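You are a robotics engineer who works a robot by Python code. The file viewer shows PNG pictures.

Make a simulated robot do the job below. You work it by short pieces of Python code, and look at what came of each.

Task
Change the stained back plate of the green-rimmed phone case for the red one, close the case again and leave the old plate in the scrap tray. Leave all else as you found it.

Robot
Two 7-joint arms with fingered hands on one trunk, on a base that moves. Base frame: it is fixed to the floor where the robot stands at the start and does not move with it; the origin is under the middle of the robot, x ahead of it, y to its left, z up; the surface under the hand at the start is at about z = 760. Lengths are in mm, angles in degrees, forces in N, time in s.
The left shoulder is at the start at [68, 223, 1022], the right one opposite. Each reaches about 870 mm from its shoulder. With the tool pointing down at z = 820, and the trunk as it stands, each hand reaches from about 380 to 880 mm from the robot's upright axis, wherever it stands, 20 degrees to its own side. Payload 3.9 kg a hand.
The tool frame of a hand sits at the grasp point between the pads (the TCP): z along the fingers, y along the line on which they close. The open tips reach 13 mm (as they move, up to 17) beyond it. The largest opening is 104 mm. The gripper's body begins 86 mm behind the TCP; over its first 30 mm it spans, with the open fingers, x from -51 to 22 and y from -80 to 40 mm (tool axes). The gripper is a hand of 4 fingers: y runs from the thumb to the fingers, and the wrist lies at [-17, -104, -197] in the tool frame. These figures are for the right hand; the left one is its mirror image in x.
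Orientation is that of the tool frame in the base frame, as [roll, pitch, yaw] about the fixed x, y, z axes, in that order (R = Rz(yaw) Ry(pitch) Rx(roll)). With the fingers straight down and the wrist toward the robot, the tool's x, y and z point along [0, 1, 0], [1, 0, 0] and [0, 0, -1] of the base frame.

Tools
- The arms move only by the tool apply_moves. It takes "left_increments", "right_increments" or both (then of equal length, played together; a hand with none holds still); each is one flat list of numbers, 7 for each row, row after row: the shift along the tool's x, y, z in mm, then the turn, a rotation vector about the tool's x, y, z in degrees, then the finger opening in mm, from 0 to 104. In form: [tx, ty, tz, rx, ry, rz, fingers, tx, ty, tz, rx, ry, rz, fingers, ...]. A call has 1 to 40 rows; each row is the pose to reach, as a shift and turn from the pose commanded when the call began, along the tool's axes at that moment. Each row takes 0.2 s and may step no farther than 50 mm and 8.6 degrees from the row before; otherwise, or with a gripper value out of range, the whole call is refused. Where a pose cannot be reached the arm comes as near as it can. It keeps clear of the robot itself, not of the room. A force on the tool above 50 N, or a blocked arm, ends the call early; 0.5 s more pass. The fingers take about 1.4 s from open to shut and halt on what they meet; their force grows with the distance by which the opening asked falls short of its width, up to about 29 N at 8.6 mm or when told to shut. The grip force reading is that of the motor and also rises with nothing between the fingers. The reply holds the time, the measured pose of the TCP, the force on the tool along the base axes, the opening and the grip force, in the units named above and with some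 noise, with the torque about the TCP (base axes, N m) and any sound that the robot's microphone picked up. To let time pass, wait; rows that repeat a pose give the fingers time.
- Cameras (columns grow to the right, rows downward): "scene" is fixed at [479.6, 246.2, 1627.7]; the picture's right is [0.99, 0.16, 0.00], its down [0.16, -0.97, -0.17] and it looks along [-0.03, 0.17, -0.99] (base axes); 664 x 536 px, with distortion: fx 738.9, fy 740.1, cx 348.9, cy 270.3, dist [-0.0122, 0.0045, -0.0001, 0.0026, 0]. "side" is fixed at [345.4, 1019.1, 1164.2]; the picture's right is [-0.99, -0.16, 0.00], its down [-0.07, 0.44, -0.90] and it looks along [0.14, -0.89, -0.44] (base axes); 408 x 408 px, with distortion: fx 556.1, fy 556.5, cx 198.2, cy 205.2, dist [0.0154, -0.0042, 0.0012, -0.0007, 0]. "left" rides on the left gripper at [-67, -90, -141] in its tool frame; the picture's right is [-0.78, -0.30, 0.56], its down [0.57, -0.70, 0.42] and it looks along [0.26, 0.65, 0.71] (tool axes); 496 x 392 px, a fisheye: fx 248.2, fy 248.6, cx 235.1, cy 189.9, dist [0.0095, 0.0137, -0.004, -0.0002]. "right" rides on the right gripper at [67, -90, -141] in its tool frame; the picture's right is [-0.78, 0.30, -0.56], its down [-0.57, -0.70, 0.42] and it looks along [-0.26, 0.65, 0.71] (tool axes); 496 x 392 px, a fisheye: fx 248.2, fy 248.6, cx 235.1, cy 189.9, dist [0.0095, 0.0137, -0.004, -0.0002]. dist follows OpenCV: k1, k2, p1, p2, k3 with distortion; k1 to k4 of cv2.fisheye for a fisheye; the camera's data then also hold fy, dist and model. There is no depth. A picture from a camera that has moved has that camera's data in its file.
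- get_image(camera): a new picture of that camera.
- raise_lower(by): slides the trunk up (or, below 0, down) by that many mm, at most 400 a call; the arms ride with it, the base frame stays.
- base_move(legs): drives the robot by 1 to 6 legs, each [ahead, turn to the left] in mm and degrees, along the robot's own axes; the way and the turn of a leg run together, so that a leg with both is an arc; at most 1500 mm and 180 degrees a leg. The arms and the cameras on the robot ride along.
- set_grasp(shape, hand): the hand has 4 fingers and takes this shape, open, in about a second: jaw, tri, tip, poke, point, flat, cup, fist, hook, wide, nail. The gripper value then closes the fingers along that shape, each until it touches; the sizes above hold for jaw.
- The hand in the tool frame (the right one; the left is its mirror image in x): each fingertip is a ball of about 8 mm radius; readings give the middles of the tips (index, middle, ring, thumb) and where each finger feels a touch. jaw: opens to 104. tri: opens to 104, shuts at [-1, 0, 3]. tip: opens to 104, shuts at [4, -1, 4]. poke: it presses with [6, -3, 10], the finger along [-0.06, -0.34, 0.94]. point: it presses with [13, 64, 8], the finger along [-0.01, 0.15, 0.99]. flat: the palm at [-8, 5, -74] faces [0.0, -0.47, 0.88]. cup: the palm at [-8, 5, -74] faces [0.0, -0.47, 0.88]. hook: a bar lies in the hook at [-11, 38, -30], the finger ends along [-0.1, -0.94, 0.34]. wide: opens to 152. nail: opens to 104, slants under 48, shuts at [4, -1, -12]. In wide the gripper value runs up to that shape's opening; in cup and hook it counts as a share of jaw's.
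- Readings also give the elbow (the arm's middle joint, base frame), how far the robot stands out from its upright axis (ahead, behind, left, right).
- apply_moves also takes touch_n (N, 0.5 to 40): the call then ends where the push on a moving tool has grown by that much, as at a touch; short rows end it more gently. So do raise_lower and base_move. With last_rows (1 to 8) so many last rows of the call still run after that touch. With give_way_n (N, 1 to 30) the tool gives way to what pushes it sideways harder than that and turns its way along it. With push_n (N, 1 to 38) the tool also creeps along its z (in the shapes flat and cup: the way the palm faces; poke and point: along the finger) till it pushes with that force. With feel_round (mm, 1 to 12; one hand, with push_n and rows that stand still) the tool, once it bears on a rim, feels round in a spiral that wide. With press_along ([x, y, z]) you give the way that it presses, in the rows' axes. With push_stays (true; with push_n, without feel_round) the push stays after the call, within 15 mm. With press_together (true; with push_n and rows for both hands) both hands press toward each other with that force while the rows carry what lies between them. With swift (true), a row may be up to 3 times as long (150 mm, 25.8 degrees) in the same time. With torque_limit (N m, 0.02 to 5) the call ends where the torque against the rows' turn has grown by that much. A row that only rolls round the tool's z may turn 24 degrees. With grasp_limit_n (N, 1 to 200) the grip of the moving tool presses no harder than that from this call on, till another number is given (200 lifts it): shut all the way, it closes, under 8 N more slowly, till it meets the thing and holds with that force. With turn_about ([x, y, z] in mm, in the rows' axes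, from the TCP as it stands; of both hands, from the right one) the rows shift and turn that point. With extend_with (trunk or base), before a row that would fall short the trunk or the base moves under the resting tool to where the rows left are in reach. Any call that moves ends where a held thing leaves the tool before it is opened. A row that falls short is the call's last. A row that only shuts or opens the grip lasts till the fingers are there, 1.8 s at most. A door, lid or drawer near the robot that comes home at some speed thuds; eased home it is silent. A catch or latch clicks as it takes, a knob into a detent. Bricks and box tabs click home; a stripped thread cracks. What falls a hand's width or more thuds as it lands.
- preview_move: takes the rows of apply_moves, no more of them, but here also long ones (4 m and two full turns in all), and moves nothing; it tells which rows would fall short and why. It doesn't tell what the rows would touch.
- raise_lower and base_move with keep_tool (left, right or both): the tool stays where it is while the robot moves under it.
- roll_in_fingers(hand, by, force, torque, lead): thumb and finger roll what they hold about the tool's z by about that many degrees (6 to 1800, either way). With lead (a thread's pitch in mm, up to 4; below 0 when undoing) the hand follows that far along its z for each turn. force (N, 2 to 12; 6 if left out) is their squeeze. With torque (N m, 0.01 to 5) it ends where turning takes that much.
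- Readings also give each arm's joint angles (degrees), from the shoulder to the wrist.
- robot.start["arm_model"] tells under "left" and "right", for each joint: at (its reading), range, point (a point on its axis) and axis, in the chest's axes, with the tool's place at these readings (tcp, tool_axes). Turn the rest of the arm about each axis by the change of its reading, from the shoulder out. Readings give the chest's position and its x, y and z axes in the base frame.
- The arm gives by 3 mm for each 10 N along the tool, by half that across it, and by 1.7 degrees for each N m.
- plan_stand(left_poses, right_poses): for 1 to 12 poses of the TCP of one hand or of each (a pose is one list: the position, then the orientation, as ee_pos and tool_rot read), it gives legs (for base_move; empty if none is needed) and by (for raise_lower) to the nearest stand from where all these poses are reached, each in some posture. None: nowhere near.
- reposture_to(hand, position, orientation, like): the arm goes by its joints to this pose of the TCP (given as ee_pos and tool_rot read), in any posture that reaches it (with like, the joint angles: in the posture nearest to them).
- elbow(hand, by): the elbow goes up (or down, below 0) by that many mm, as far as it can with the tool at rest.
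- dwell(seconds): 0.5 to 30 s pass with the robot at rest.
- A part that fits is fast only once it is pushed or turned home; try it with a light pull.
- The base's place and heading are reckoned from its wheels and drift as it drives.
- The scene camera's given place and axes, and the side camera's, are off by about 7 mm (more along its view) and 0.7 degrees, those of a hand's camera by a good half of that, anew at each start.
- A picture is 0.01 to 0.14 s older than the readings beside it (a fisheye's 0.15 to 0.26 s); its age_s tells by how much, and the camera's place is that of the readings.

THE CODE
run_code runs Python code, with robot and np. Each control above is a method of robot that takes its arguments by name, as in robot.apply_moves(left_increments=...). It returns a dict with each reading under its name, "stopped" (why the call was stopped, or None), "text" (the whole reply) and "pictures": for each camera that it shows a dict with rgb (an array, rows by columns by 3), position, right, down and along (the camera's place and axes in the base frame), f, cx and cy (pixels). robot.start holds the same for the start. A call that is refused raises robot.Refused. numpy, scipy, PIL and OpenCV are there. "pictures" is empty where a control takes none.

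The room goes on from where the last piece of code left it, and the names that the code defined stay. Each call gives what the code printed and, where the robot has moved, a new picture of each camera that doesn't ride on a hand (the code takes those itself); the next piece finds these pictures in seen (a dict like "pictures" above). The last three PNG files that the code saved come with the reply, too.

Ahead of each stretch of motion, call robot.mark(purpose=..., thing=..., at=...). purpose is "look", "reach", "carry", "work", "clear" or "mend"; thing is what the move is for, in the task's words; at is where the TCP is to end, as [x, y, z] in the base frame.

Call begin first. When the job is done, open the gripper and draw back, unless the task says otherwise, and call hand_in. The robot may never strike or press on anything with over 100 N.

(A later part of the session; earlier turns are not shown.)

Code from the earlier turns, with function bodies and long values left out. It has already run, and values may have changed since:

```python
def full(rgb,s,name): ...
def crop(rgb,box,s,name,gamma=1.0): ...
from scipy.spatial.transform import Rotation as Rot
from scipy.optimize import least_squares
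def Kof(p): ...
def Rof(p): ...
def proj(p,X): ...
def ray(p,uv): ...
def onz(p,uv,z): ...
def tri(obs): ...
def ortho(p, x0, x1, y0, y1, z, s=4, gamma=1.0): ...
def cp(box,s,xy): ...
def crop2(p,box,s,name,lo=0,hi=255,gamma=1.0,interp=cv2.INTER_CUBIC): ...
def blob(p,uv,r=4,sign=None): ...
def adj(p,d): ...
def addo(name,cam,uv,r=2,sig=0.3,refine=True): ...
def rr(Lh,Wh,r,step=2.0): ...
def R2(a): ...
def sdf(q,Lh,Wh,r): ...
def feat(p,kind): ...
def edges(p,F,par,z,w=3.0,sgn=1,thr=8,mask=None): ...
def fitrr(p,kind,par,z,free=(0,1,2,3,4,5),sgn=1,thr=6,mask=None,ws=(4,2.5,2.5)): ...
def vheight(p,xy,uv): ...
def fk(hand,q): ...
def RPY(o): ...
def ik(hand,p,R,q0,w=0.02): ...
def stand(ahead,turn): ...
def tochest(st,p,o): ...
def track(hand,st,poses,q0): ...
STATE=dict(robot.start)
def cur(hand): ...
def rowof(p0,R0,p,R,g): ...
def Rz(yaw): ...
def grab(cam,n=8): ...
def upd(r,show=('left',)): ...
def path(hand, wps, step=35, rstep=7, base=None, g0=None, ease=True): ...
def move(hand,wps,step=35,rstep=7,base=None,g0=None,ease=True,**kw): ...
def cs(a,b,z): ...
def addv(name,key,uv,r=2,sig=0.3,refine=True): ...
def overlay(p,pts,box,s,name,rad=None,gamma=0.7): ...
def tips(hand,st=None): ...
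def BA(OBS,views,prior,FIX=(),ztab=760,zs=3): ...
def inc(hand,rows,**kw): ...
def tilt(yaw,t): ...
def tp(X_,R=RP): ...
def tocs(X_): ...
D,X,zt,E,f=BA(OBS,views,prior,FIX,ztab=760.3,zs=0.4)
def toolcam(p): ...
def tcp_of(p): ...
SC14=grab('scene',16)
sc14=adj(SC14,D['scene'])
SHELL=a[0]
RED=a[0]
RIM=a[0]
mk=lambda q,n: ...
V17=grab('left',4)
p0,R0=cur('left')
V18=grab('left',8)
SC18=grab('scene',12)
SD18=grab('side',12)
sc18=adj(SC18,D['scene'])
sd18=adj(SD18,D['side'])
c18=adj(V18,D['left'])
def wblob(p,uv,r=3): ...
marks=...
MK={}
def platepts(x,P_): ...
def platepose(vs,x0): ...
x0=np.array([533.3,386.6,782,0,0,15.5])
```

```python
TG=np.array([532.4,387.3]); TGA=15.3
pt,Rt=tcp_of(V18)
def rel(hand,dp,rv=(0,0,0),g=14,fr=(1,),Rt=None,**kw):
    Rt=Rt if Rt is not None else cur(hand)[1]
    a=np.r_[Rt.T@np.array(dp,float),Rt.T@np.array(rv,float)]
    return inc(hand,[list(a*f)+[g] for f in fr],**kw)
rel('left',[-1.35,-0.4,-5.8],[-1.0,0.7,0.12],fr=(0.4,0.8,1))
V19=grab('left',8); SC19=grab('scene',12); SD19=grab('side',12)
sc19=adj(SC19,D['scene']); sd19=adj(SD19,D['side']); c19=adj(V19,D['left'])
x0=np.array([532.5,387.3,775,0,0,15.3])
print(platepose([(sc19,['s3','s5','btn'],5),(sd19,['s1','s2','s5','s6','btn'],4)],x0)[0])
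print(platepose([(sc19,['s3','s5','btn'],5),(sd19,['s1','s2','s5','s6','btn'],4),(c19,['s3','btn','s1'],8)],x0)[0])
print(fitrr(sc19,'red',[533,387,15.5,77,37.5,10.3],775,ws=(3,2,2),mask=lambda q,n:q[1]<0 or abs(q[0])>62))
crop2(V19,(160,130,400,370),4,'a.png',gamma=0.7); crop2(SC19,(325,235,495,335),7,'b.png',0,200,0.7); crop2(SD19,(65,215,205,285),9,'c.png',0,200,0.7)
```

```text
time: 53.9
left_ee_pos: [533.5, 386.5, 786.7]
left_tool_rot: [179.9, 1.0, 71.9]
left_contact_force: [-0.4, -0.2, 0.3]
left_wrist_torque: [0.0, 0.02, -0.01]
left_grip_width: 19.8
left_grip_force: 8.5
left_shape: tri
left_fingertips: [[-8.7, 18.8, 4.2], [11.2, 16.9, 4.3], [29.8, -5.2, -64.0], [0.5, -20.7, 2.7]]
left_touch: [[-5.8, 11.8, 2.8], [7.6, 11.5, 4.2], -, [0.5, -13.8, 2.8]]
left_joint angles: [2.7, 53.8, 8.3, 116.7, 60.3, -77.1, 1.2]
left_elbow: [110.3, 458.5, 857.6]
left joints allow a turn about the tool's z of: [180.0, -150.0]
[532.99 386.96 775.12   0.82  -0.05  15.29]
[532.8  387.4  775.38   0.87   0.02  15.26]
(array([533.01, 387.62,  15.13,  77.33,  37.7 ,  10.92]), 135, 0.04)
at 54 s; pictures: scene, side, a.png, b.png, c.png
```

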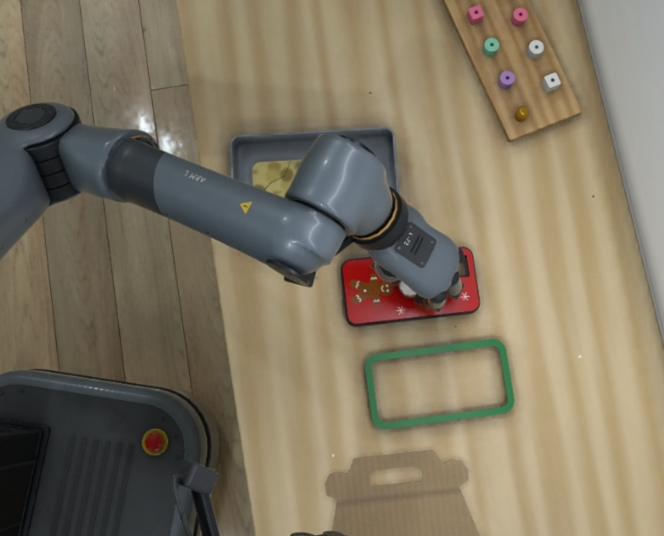

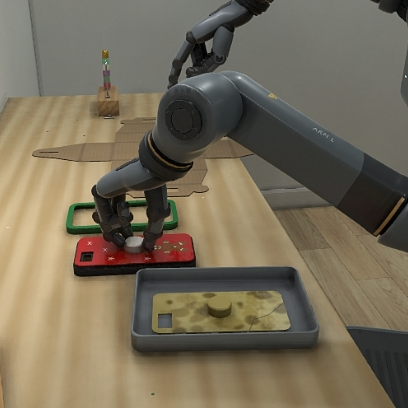

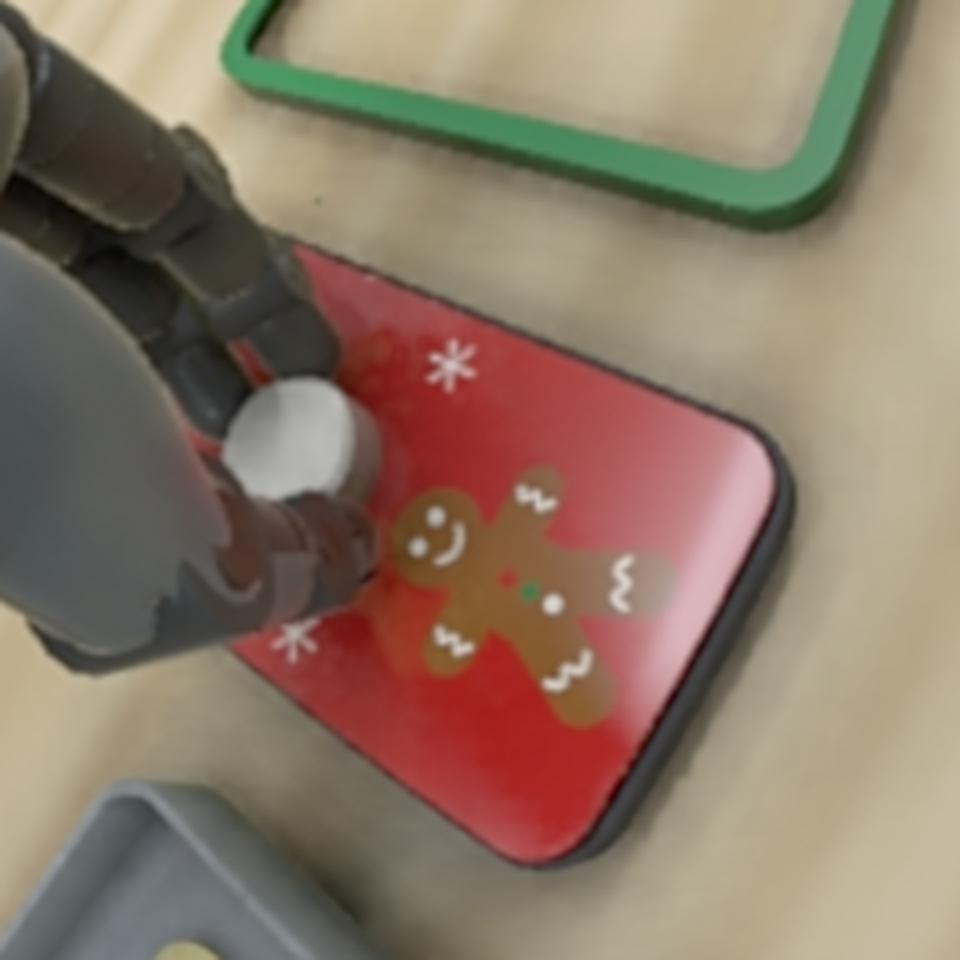

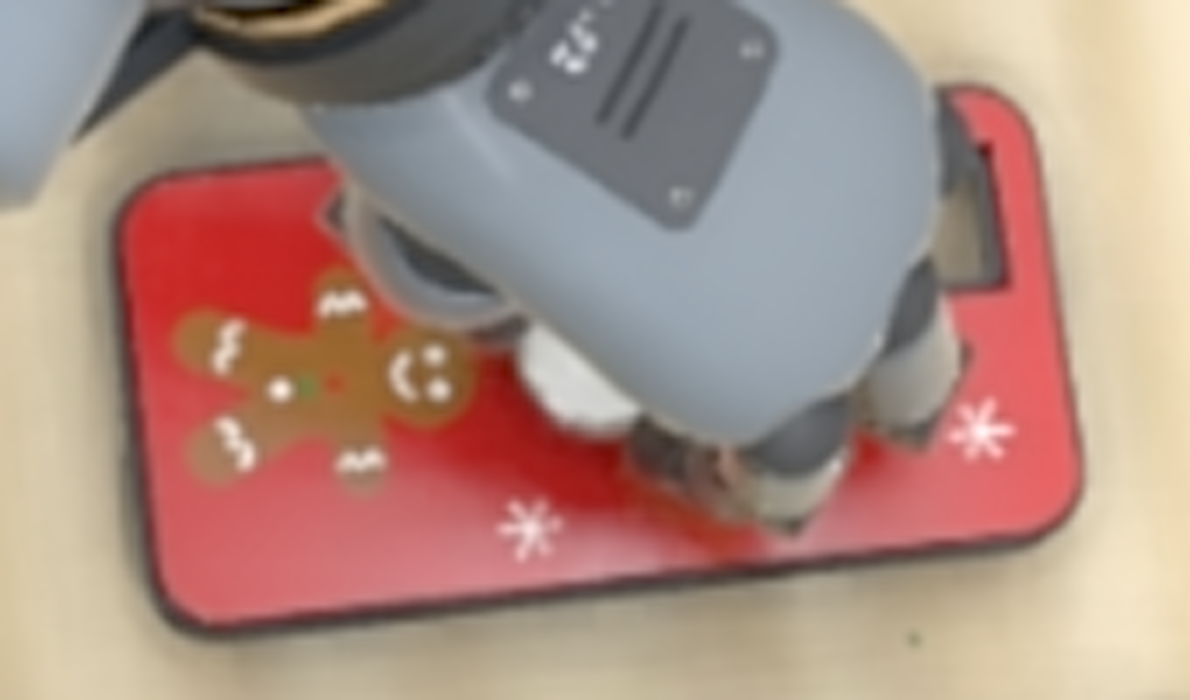

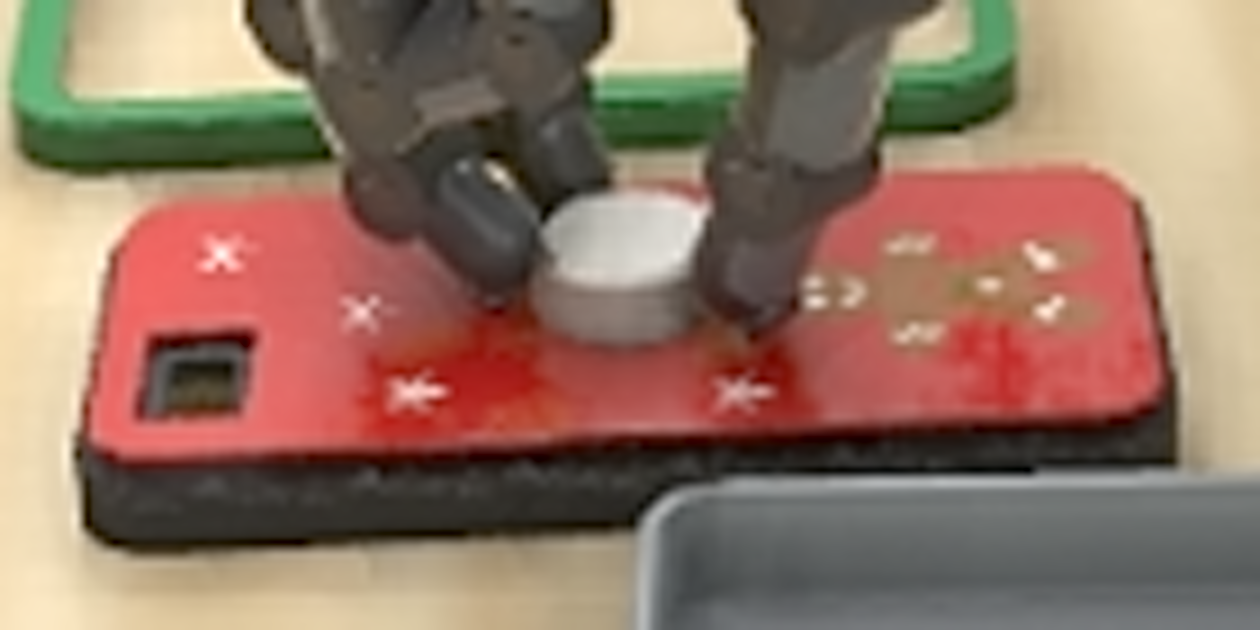

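```python
Rt=cur('left')[1]
rows=[list(Rt.T@np.array([-0.55,-0.1,-z]))+[0,0,0,14] for z in (1,2,3,4,5,6,7)]
inc('left',rows,touch_n=2.5)
V20=grab('left',8); SC20=grab('scene',12); SD20=grab('side',12)
sc20=adj(SC20,D['scene']); sd20=adj(SD20,D['side']); c20=adj(V20,D['left'])
x0=np.array([532.5,387.3,771.5,0,0,15.3])
print(platepose([(sc20,['s3','s5','btn'],5),(sd20,['s1','s2','s5','s6','btn'],4)],x0)[0])
print(fitrr(sc20,'red',[533,387,15.5,77,37.5,10.3],771.3,ws=(3,2,2),mask=lambda q,n:q[1]<0 or abs(q[0])>62))
print(fitrr(sc20,'dark',SHELL,768.5,free=(0,1,2),ws=(1.5,1,1),mask=lambda q,n:q[1]<0 or abs(q[0])>65))
crop2(V20,(160,130,400,370),4,'a.png',gamma=0.7); crop2(SC20,(325,235,495,335),7,'b.png',0,200,0.7); crop2(SD20,(65,215,205,285),9,'c.png',0,200,0.7)
```

```text
time: 55.9
left_ee_pos: [531.8, 386.4, 784.4]
left_tool_rot: [179.9, 0.9, 71.9]
left_contact_force: [0.2, 0.2, 0.6]
left_wrist_torque: [0.0, 0.01, -0.01]
left_grip_width: 20.5
left_grip_force: 8.2
left_shape: tri
left_fingertips: [[-8.7, 18.8, 4.2], [11.1, 17.4, 4.4], [29.8, -5.2, -64.0], [-0.3, -19.1, 3.0]]
left_touch: [[-6.6, 12.0, 3.5], [8.0, 13.0, 4.1], -, [0.7, -13.7, 2.4]]
left_joint angles: [2.2, 53.6, 8.2, 116.7, 60.0, -76.7, 1.0]
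left_elbow: [110.7, 460.1, 856.9]
left joints allow a turn about the tool's z of: [180.0, -150.0]
stopped in row 7 (left hand): the force on the tool changed by as much as was asked; the commanded pose now lies on the row's line, as far along as the tool got
[533.04 387.49 771.11  -0.02   0.11  14.4 ]
(array([532.45, 388.02,  14.9 ,  77.26,  37.54,  10.69]), 137, 0.04)
(array([531.87, 387.5 ,  15.14,  81.04,  40.55,  15.54]), 132, 0.1)
at 56 s; pictures: scene, side, a.png, b.png, c.png
```

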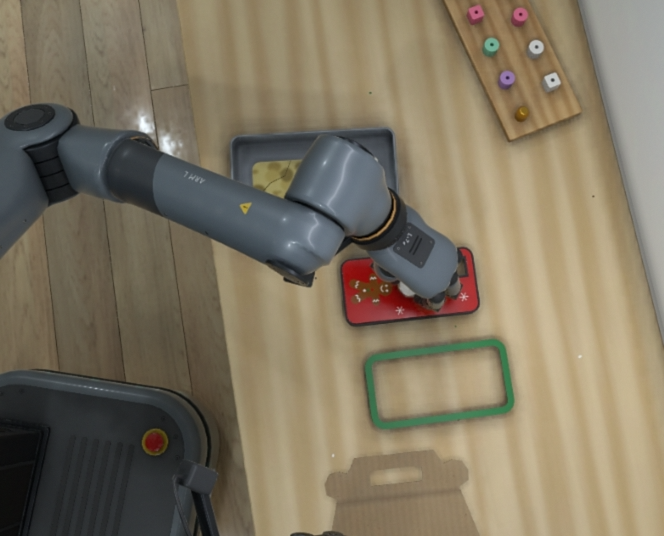

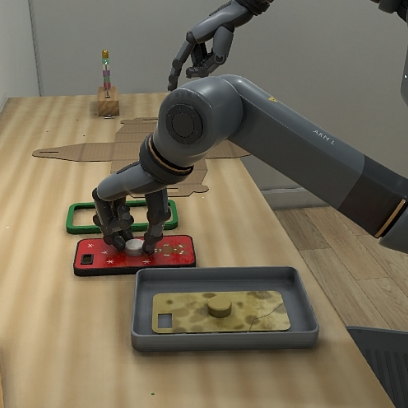

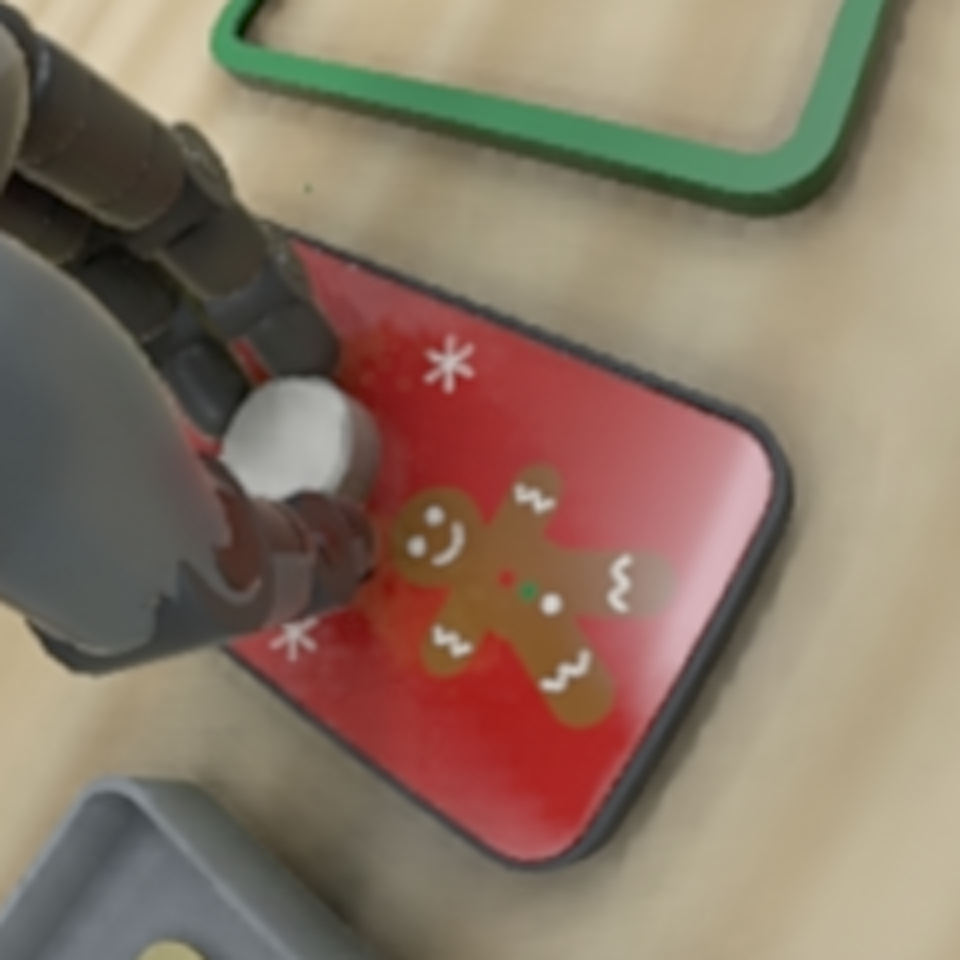

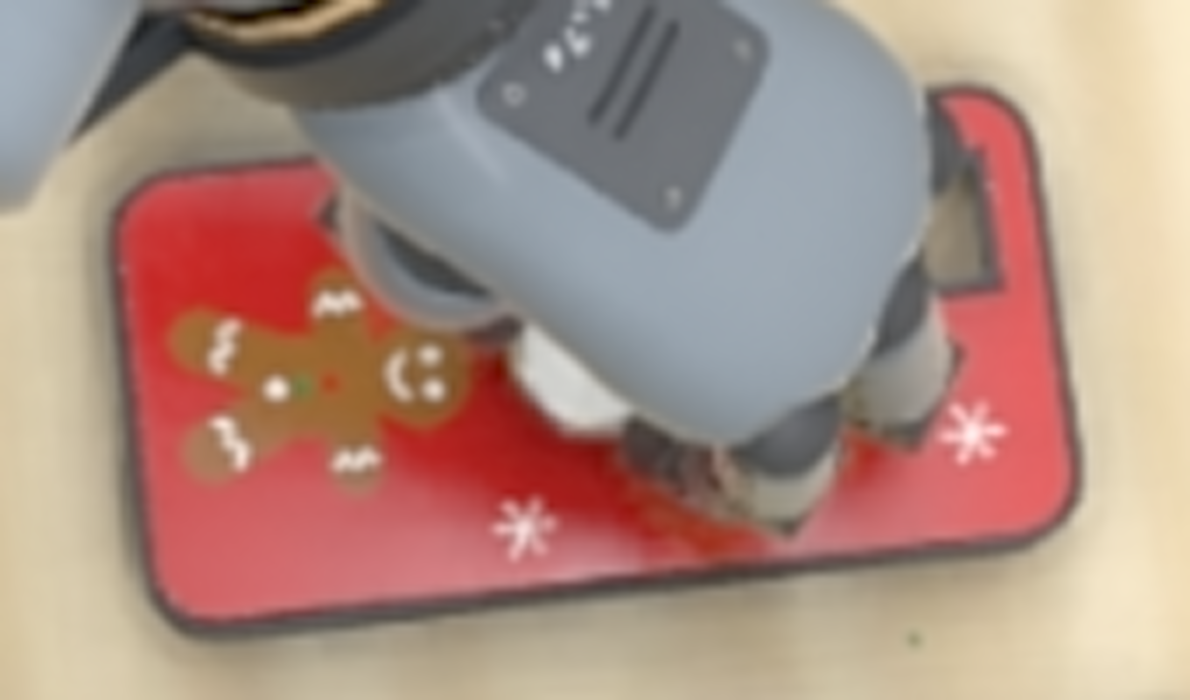

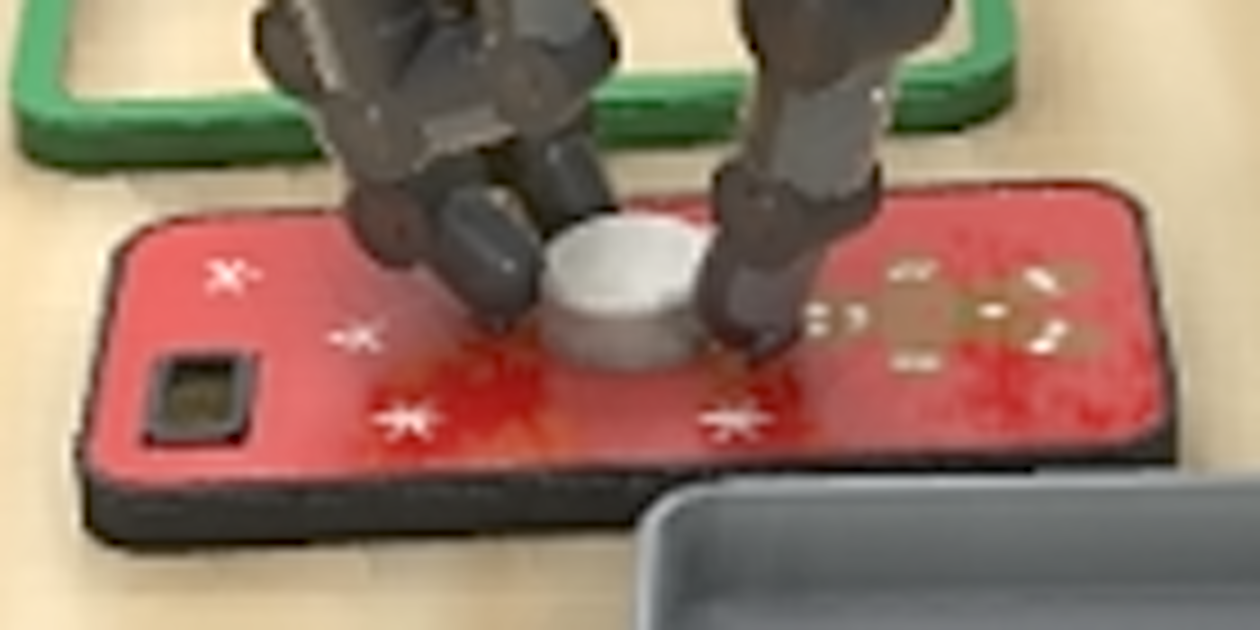

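```python
robot.mark(purpose='clear',thing='red back plate',at=[532,387,808])
inc('left',[[0,0,-0.3,0,0,0,44]])
p0,R0=cur('left')
GU=16.0; RG=np.r_[RIM[:2]+R2(RIM[2])@[GU,0.8],0]
robot.mark(purpose='reach',thing='green rim',at=[float(RG[0]),float(RG[1]),774])
move('left',[(p0+[0,0,22],R0,46),(np.r_[565,335,820],44,85),(RG+[-2,4,804],20,103),(RG+[0,0,790],RIM[2],103)],g0=44,step=25)
V21=grab('left',8); SC21=grab('scene',12); SD21=grab('side',12)
c21=adj(V21,D['left']); print(fitrr(c21,'R',RIM,771.7,sgn=-1,free=(0,1,2,4),mask=lambda q,n:q[0]<10),tcp_of(V21)[0],RG)
crop2(V21,(150,110,496,392),3,'a.png',gamma=0.7); crop2(SD21,(55,185,215,295),8,'b.png',gamma=0.7)
```

```text
time: 57.5
left_ee_pos: [531.7, 386.6, 784.2]
left_tool_rot: [179.9, 0.9, 71.9]
left_contact_force: [0.3, -0.1, 0.0]
left_wrist_torque: [0.03, -0.01, 0.01]
left_grip_width: 45.2
left_grip_force: 0.0
left_shape: tri
left_fingertips: [[-9.8, 31.0, 4.4], [10.3, 30.5, 3.3], [29.5, -7.6, -54.0], [0.7, -31.7, 3.3]]
left_touch: [-, [11.3, 28.3, 12.4], -, -]
left_joint angles: [2.1, 53.6, 8.2, 116.8, 60.0, -76.6, 0.9]
left_elbow: [110.7, 460.1, 856.9]
left joints allow a turn about the tool's z of: [180.0, -150.0]
time: 60.5
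left_ee_pos: [594.1, 283.4, 788.2]
left_tool_rot: [179.9, 0.4, 15.9]
left_contact_force: [-1.0, -0.9, -0.6]
left_wrist_torque: [0.02, 0.0, -0.01]
left_grip_width: 96.0
left_grip_force: 0.1
left_shape: tri
left_fingertips: [[-11.6, 56.5, 2.7], [11.1, 59.0, 3.7], [29.5, -7.6, -54.0], [0.5, -59.1, 0.9]]
left_joint angles: [34.0, 49.2, -10.4, 90.3, 85.9, -90.9, -48.8]
left_elbow: [245.0, 420.0, 891.5]
left joints allow a turn about the tool's z of: [130.0, -130.0]
(array([580.64, 280.91,  16.14,  74.23,  33.78,   8.18]), 103, 0.12) [594.27 283.37 790.11] [596.32 284.68   0.  ]
at 76 s; pictures: scene, side, a.png, b.png
```

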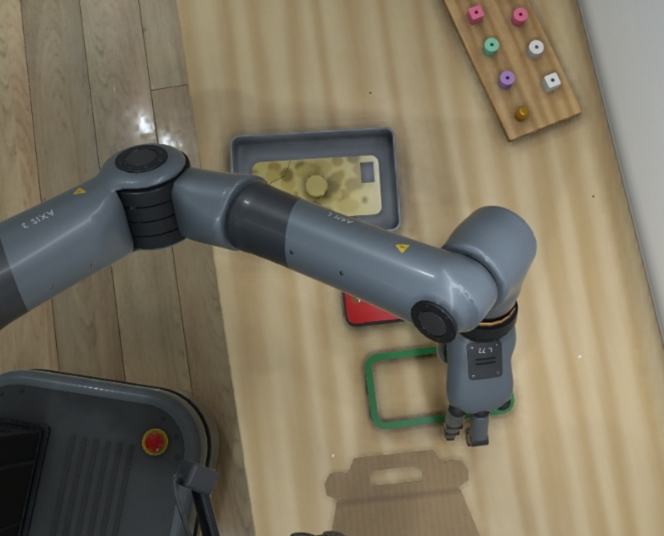

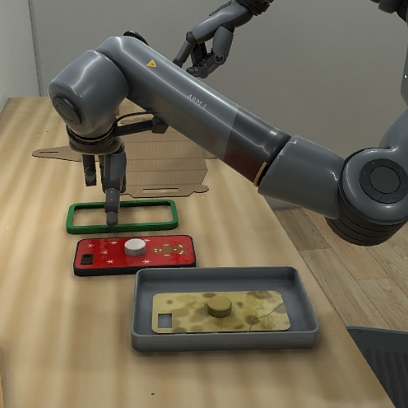

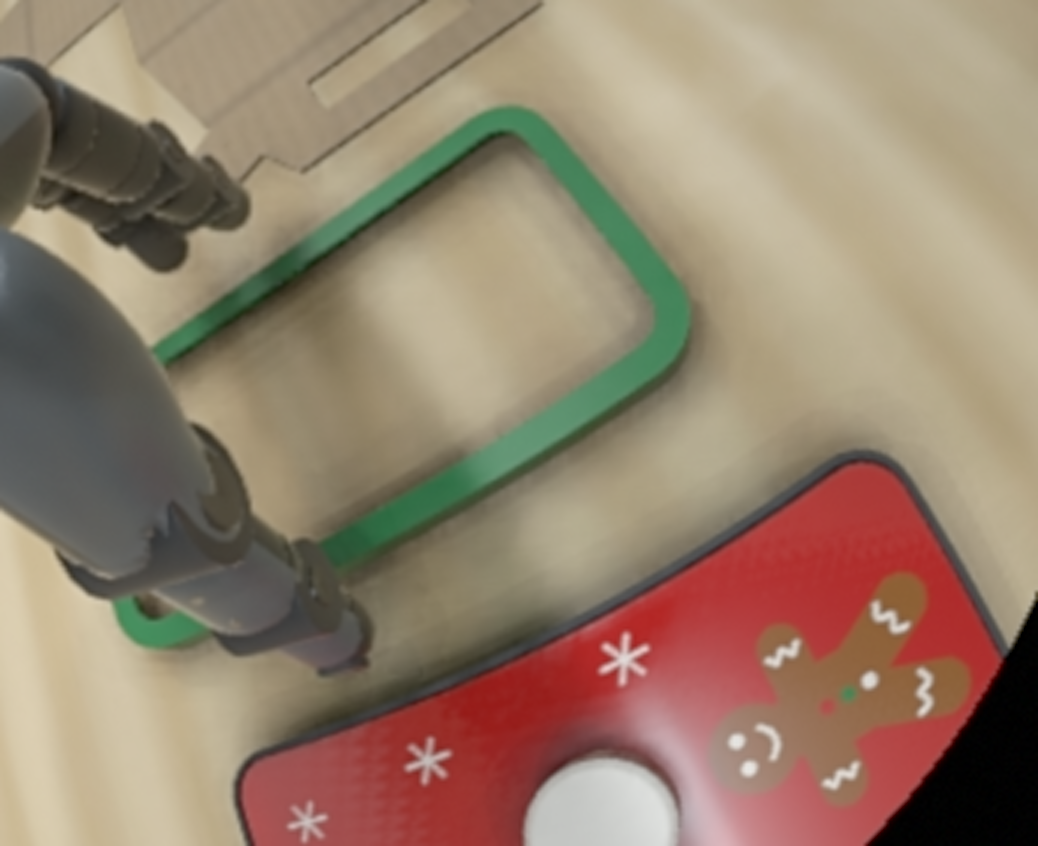

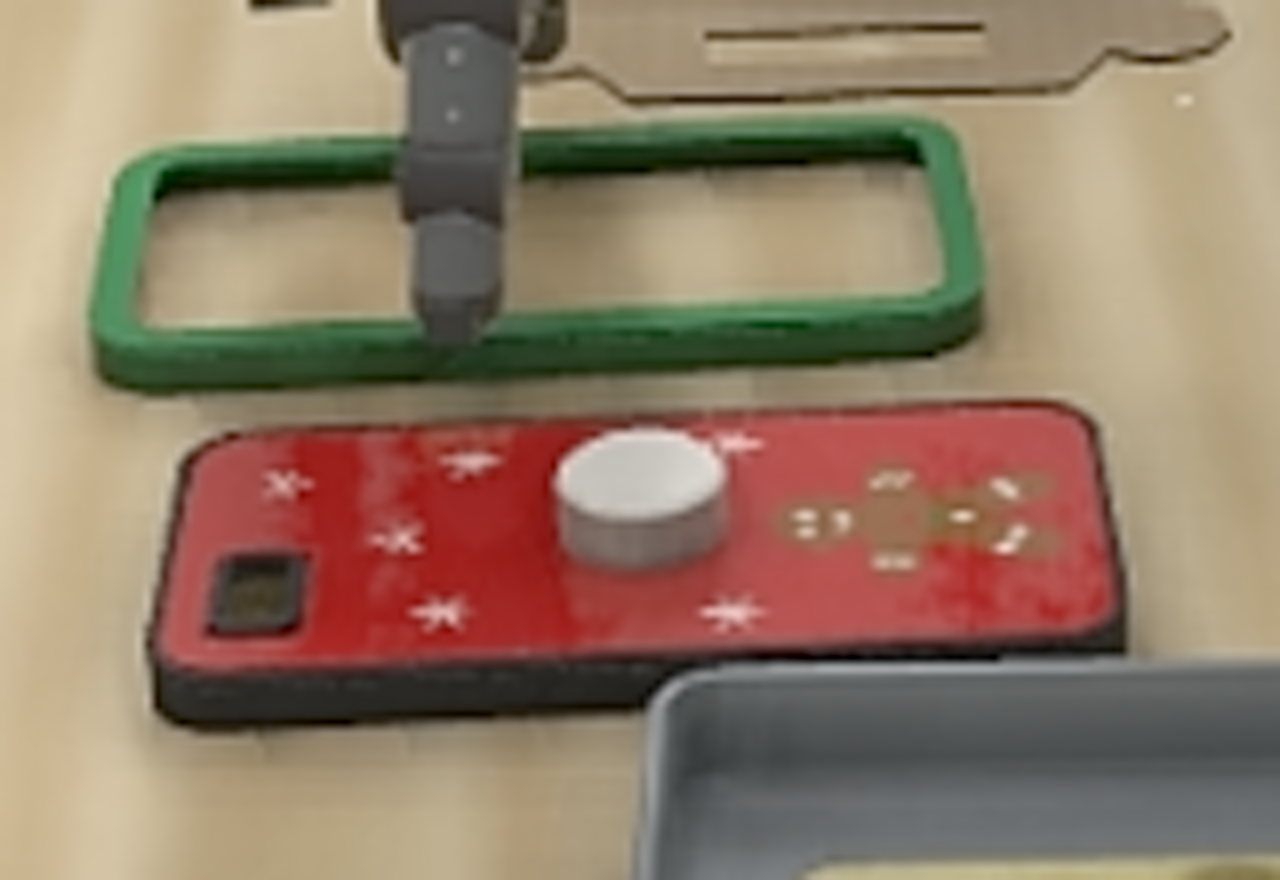

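```python
p0,R0=cur('left'); base=(0.5*(p0+tcp_of(V21)[0]),R0)
move('left',[(RG+[-0.3,0.5,779],RIM[2],103),(RG+[-0.3,0.5,770],RIM[2],103)],g0=103,step=3,ease=False,base=base,touch_n=2)
print(tips('left'))
```

```text
time: 80.4
left_ee_pos: [599.0, 286.8, 770.8]
left_tool_rot: [179.7, -0.2, 16.4]
left_contact_force: [-0.1, -0.1, 0.2]
left_wrist_torque: [-0.06, 0.01, 0.0]
left_grip_width: 95.9
left_grip_force: 0.1
left_shape: tri
left_fingertips: [[-11.6, 56.5, 2.7], [11.1, 59.0, 3.7], [29.5, -7.6, -54.0], [0.5, -59.1, 0.9]]
left_touch: [-, [9.0, 62.3, 12.7], -, -]
left_joint angles: [32.8, 48.5, -10.9, 89.3, 84.6, -89.0, -50.4]
left_elbow: [239.9, 418.3, 883.9]
left joints allow a turn about the tool's z of: [130.0, -130.0]
stopped in row 7 (left hand): the force on the tool changed by as much as was asked; the commanded pose now lies on the row's line, as far along as the tool got
[[603.84 229.31 768.36]
 [626.32 233.32 767.45]
 [624.89 302.64 824.86]
 [582.8  343.63 769.59]]
at 81 s; pictures: scene, side
```

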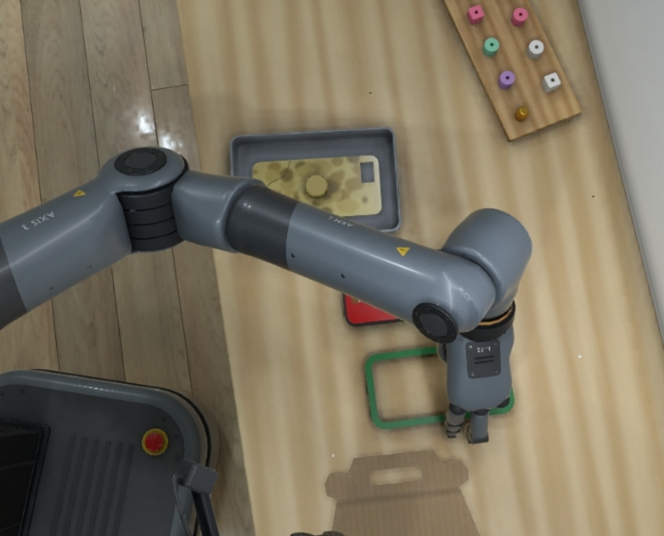

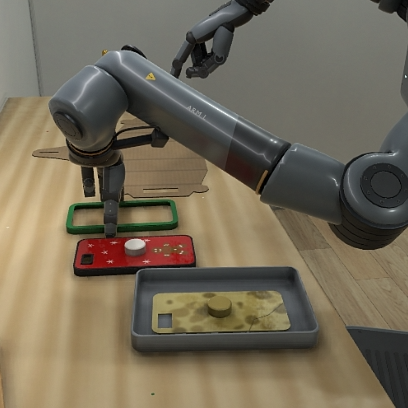

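```python
inc('left',[[0,0,-0.8,0,0,0,94],[0,0,-0.8,0,0,0,70],[0,0,-0.8,0,0,0,70],[0,0,-0.8,0,0,0,70]],grasp_limit_n=24)
V22=grab('left',4); SD22=grab('side',4); SC22=grab('scene',4)
c22=adj(V22,D['left']); a=fitrr(c22,'R',RIM,771.7,sgn=-1,free=(0,1,2,4),mask=lambda q,n:q[0]<10); print(a,tcp_of(V22)[0])
print(fitrr(adj(SC22,D['scene']),'R',RIM,771.5,sgn=-1,free=(0,1,2),mask=lambda q,n:q[0]<-5))
crop2(V22,(150,110,496,392),3,'a.png',gamma=0.7); crop2(SD22,(55,185,215,295),8,'b.png',gamma=0.7)
```

```text
time: 84.4
left_ee_pos: [599.2, 287.1, 771.3]
left_tool_rot: [179.8, -0.2, 16.4]
left_contact_force: [0.1, -0.5, 1.0]
left_mean force: [0.26, 0.15, 0.0]
left_wrist_torque: [-0.02, -0.06, -0.01]
left_grip_width: 82.8
left_grip_force: 23.9
left_shape: tri
left_fingertips: [[-10.7, 49.4, 3.1], [10.9, 49.6, 3.4], [29.9, -7.2, -62.0], [1.3, -47.2, 2.8]]
left_touch: [[-10.8, 44.8, 2.5], [10.9, 44.6, 3.5], -, [0.9, -41.7, 3.4]]
left_joint angles: [32.9, 48.5, -11.0, 89.3, 84.6, -89.1, -50.4]
left_elbow: [242.3, 417.9, 887.1]
left joints allow a turn about the tool's z of: [130.0, -130.0]
(array([581.78, 283.32,  15.21,  74.23,  33.47,   8.18]), 102, 0.1) [598.31 286.38 772.13]
(array([581.29, 281.69,  14.84,  74.23,  34.63,   8.18]), 92, 0.28)
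at 84 s; pictures: scene, side, a.png, b.png
```

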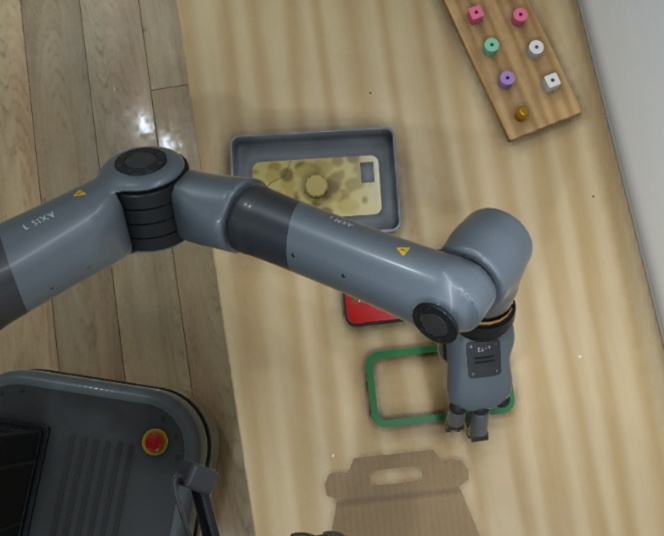

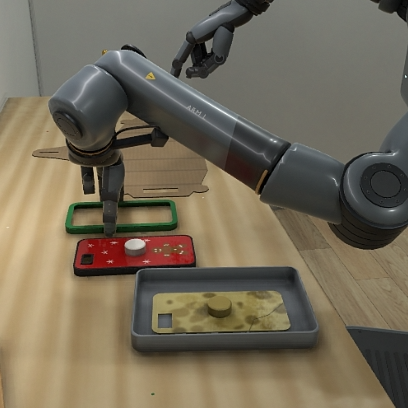

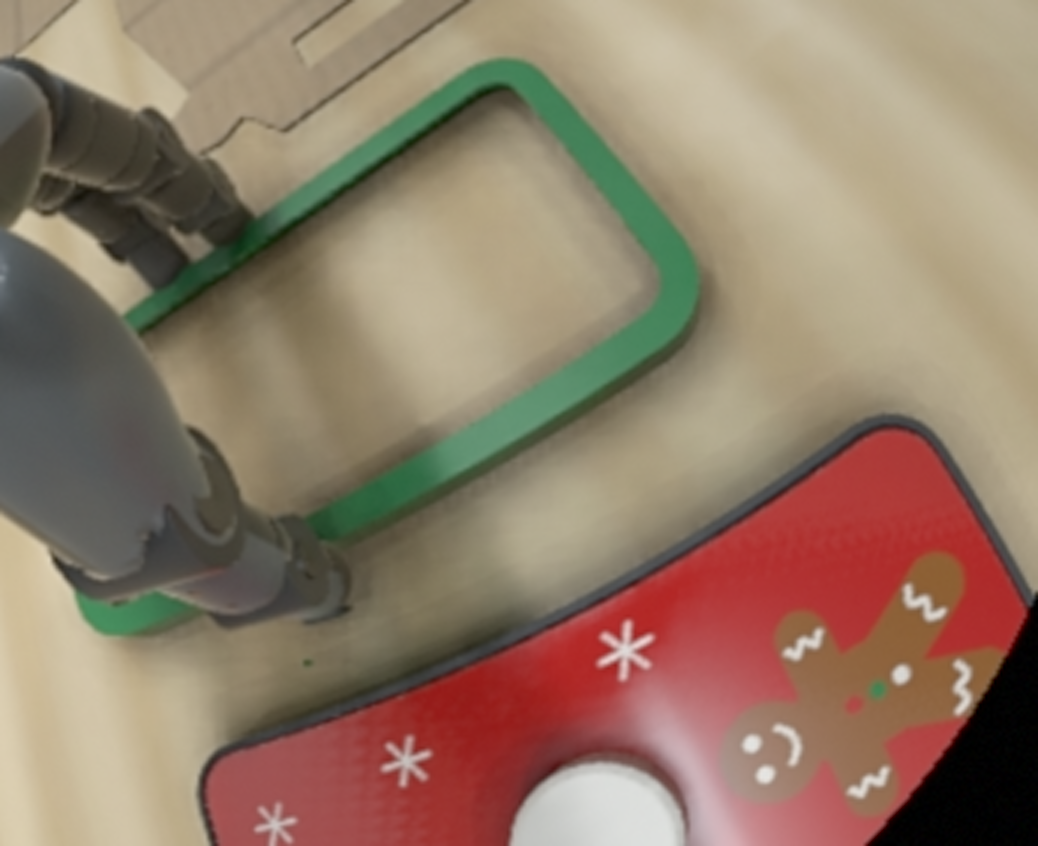

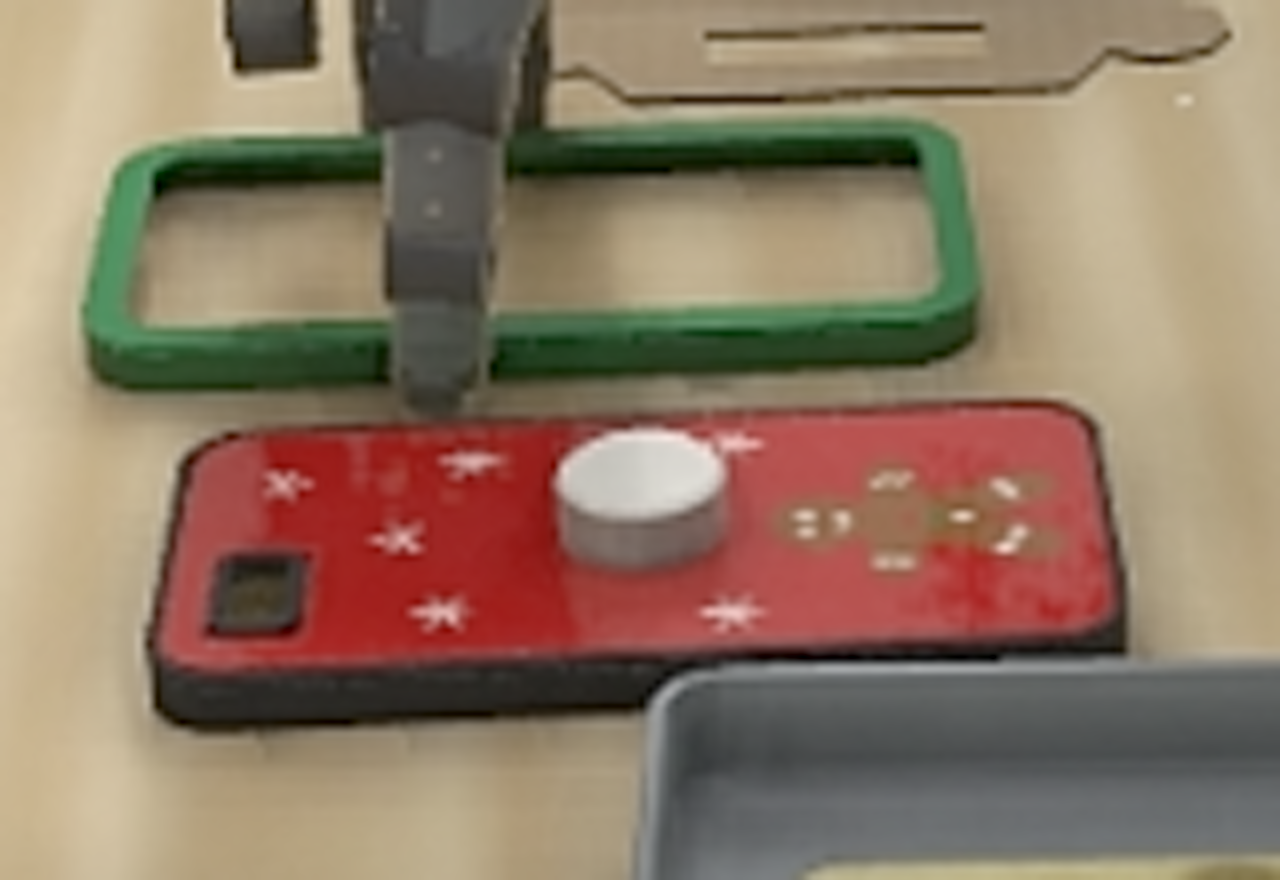

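```python
robot.mark(purpose='carry',thing='green rim onto the phone case',at=[549,392.2,774])
p0,R0=cur('left'); b0=0.5*(p0+tcp_of(V22)[0]); T1=np.array([549.0,392.2,0])
move('left',[(b0+[-1,2,20],R0,70),(np.r_[0.5*(b0[:2]+T1[:2]),812],R0,70),(T1+[2,-4,805],R0,70),(T1+[0,0,788],R0,70)],g0=70,step=20,base=(b0,R0))
V23=grab('left',6); SD23=grab('side',8); SC23=grab('scene',8)
crop2(V23,(150,110,450,370),4,'a.png',gamma=0.7); crop2(SD23,(65,215,205,285),9,'b.png',0,200,0.7); crop2(SC23,(325,230,495,335),7,'c.png',0,200,0.7)
```

```text
time: 86.7
left_ee_pos: [547.8, 392.5, 789.9]
left_tool_rot: [179.9, -0.1, 16.4]
left_contact_force: [-0.3, -0.6, -0.1]
left_wrist_torque: [-0.05, 0.0, -0.02]
left_grip_width: 82.9
left_grip_force: 24.3
left_shape: tri
left_fingertips: [[-10.7, 49.4, 3.1], [10.9, 49.6, 3.4], [30.8, -4.8, -64.3], [-0.4, -47.7, 3.4]]
left_touch: [[-11.2, 44.5, 2.9], [10.9, 45.0, 3.4], -, [-1.0, -42.6, 3.4]]
left_joint angles: [23.6, 57.1, 1.0, 89.6, 92.0, -95.5, -58.6]
left_elbow: [192.7, 455.2, 897.6]
left joints allow a turn about the tool's z of: [120.0, -140.0]
at 87 s; pictures: scene, side, a.png, b.png, c.png
```

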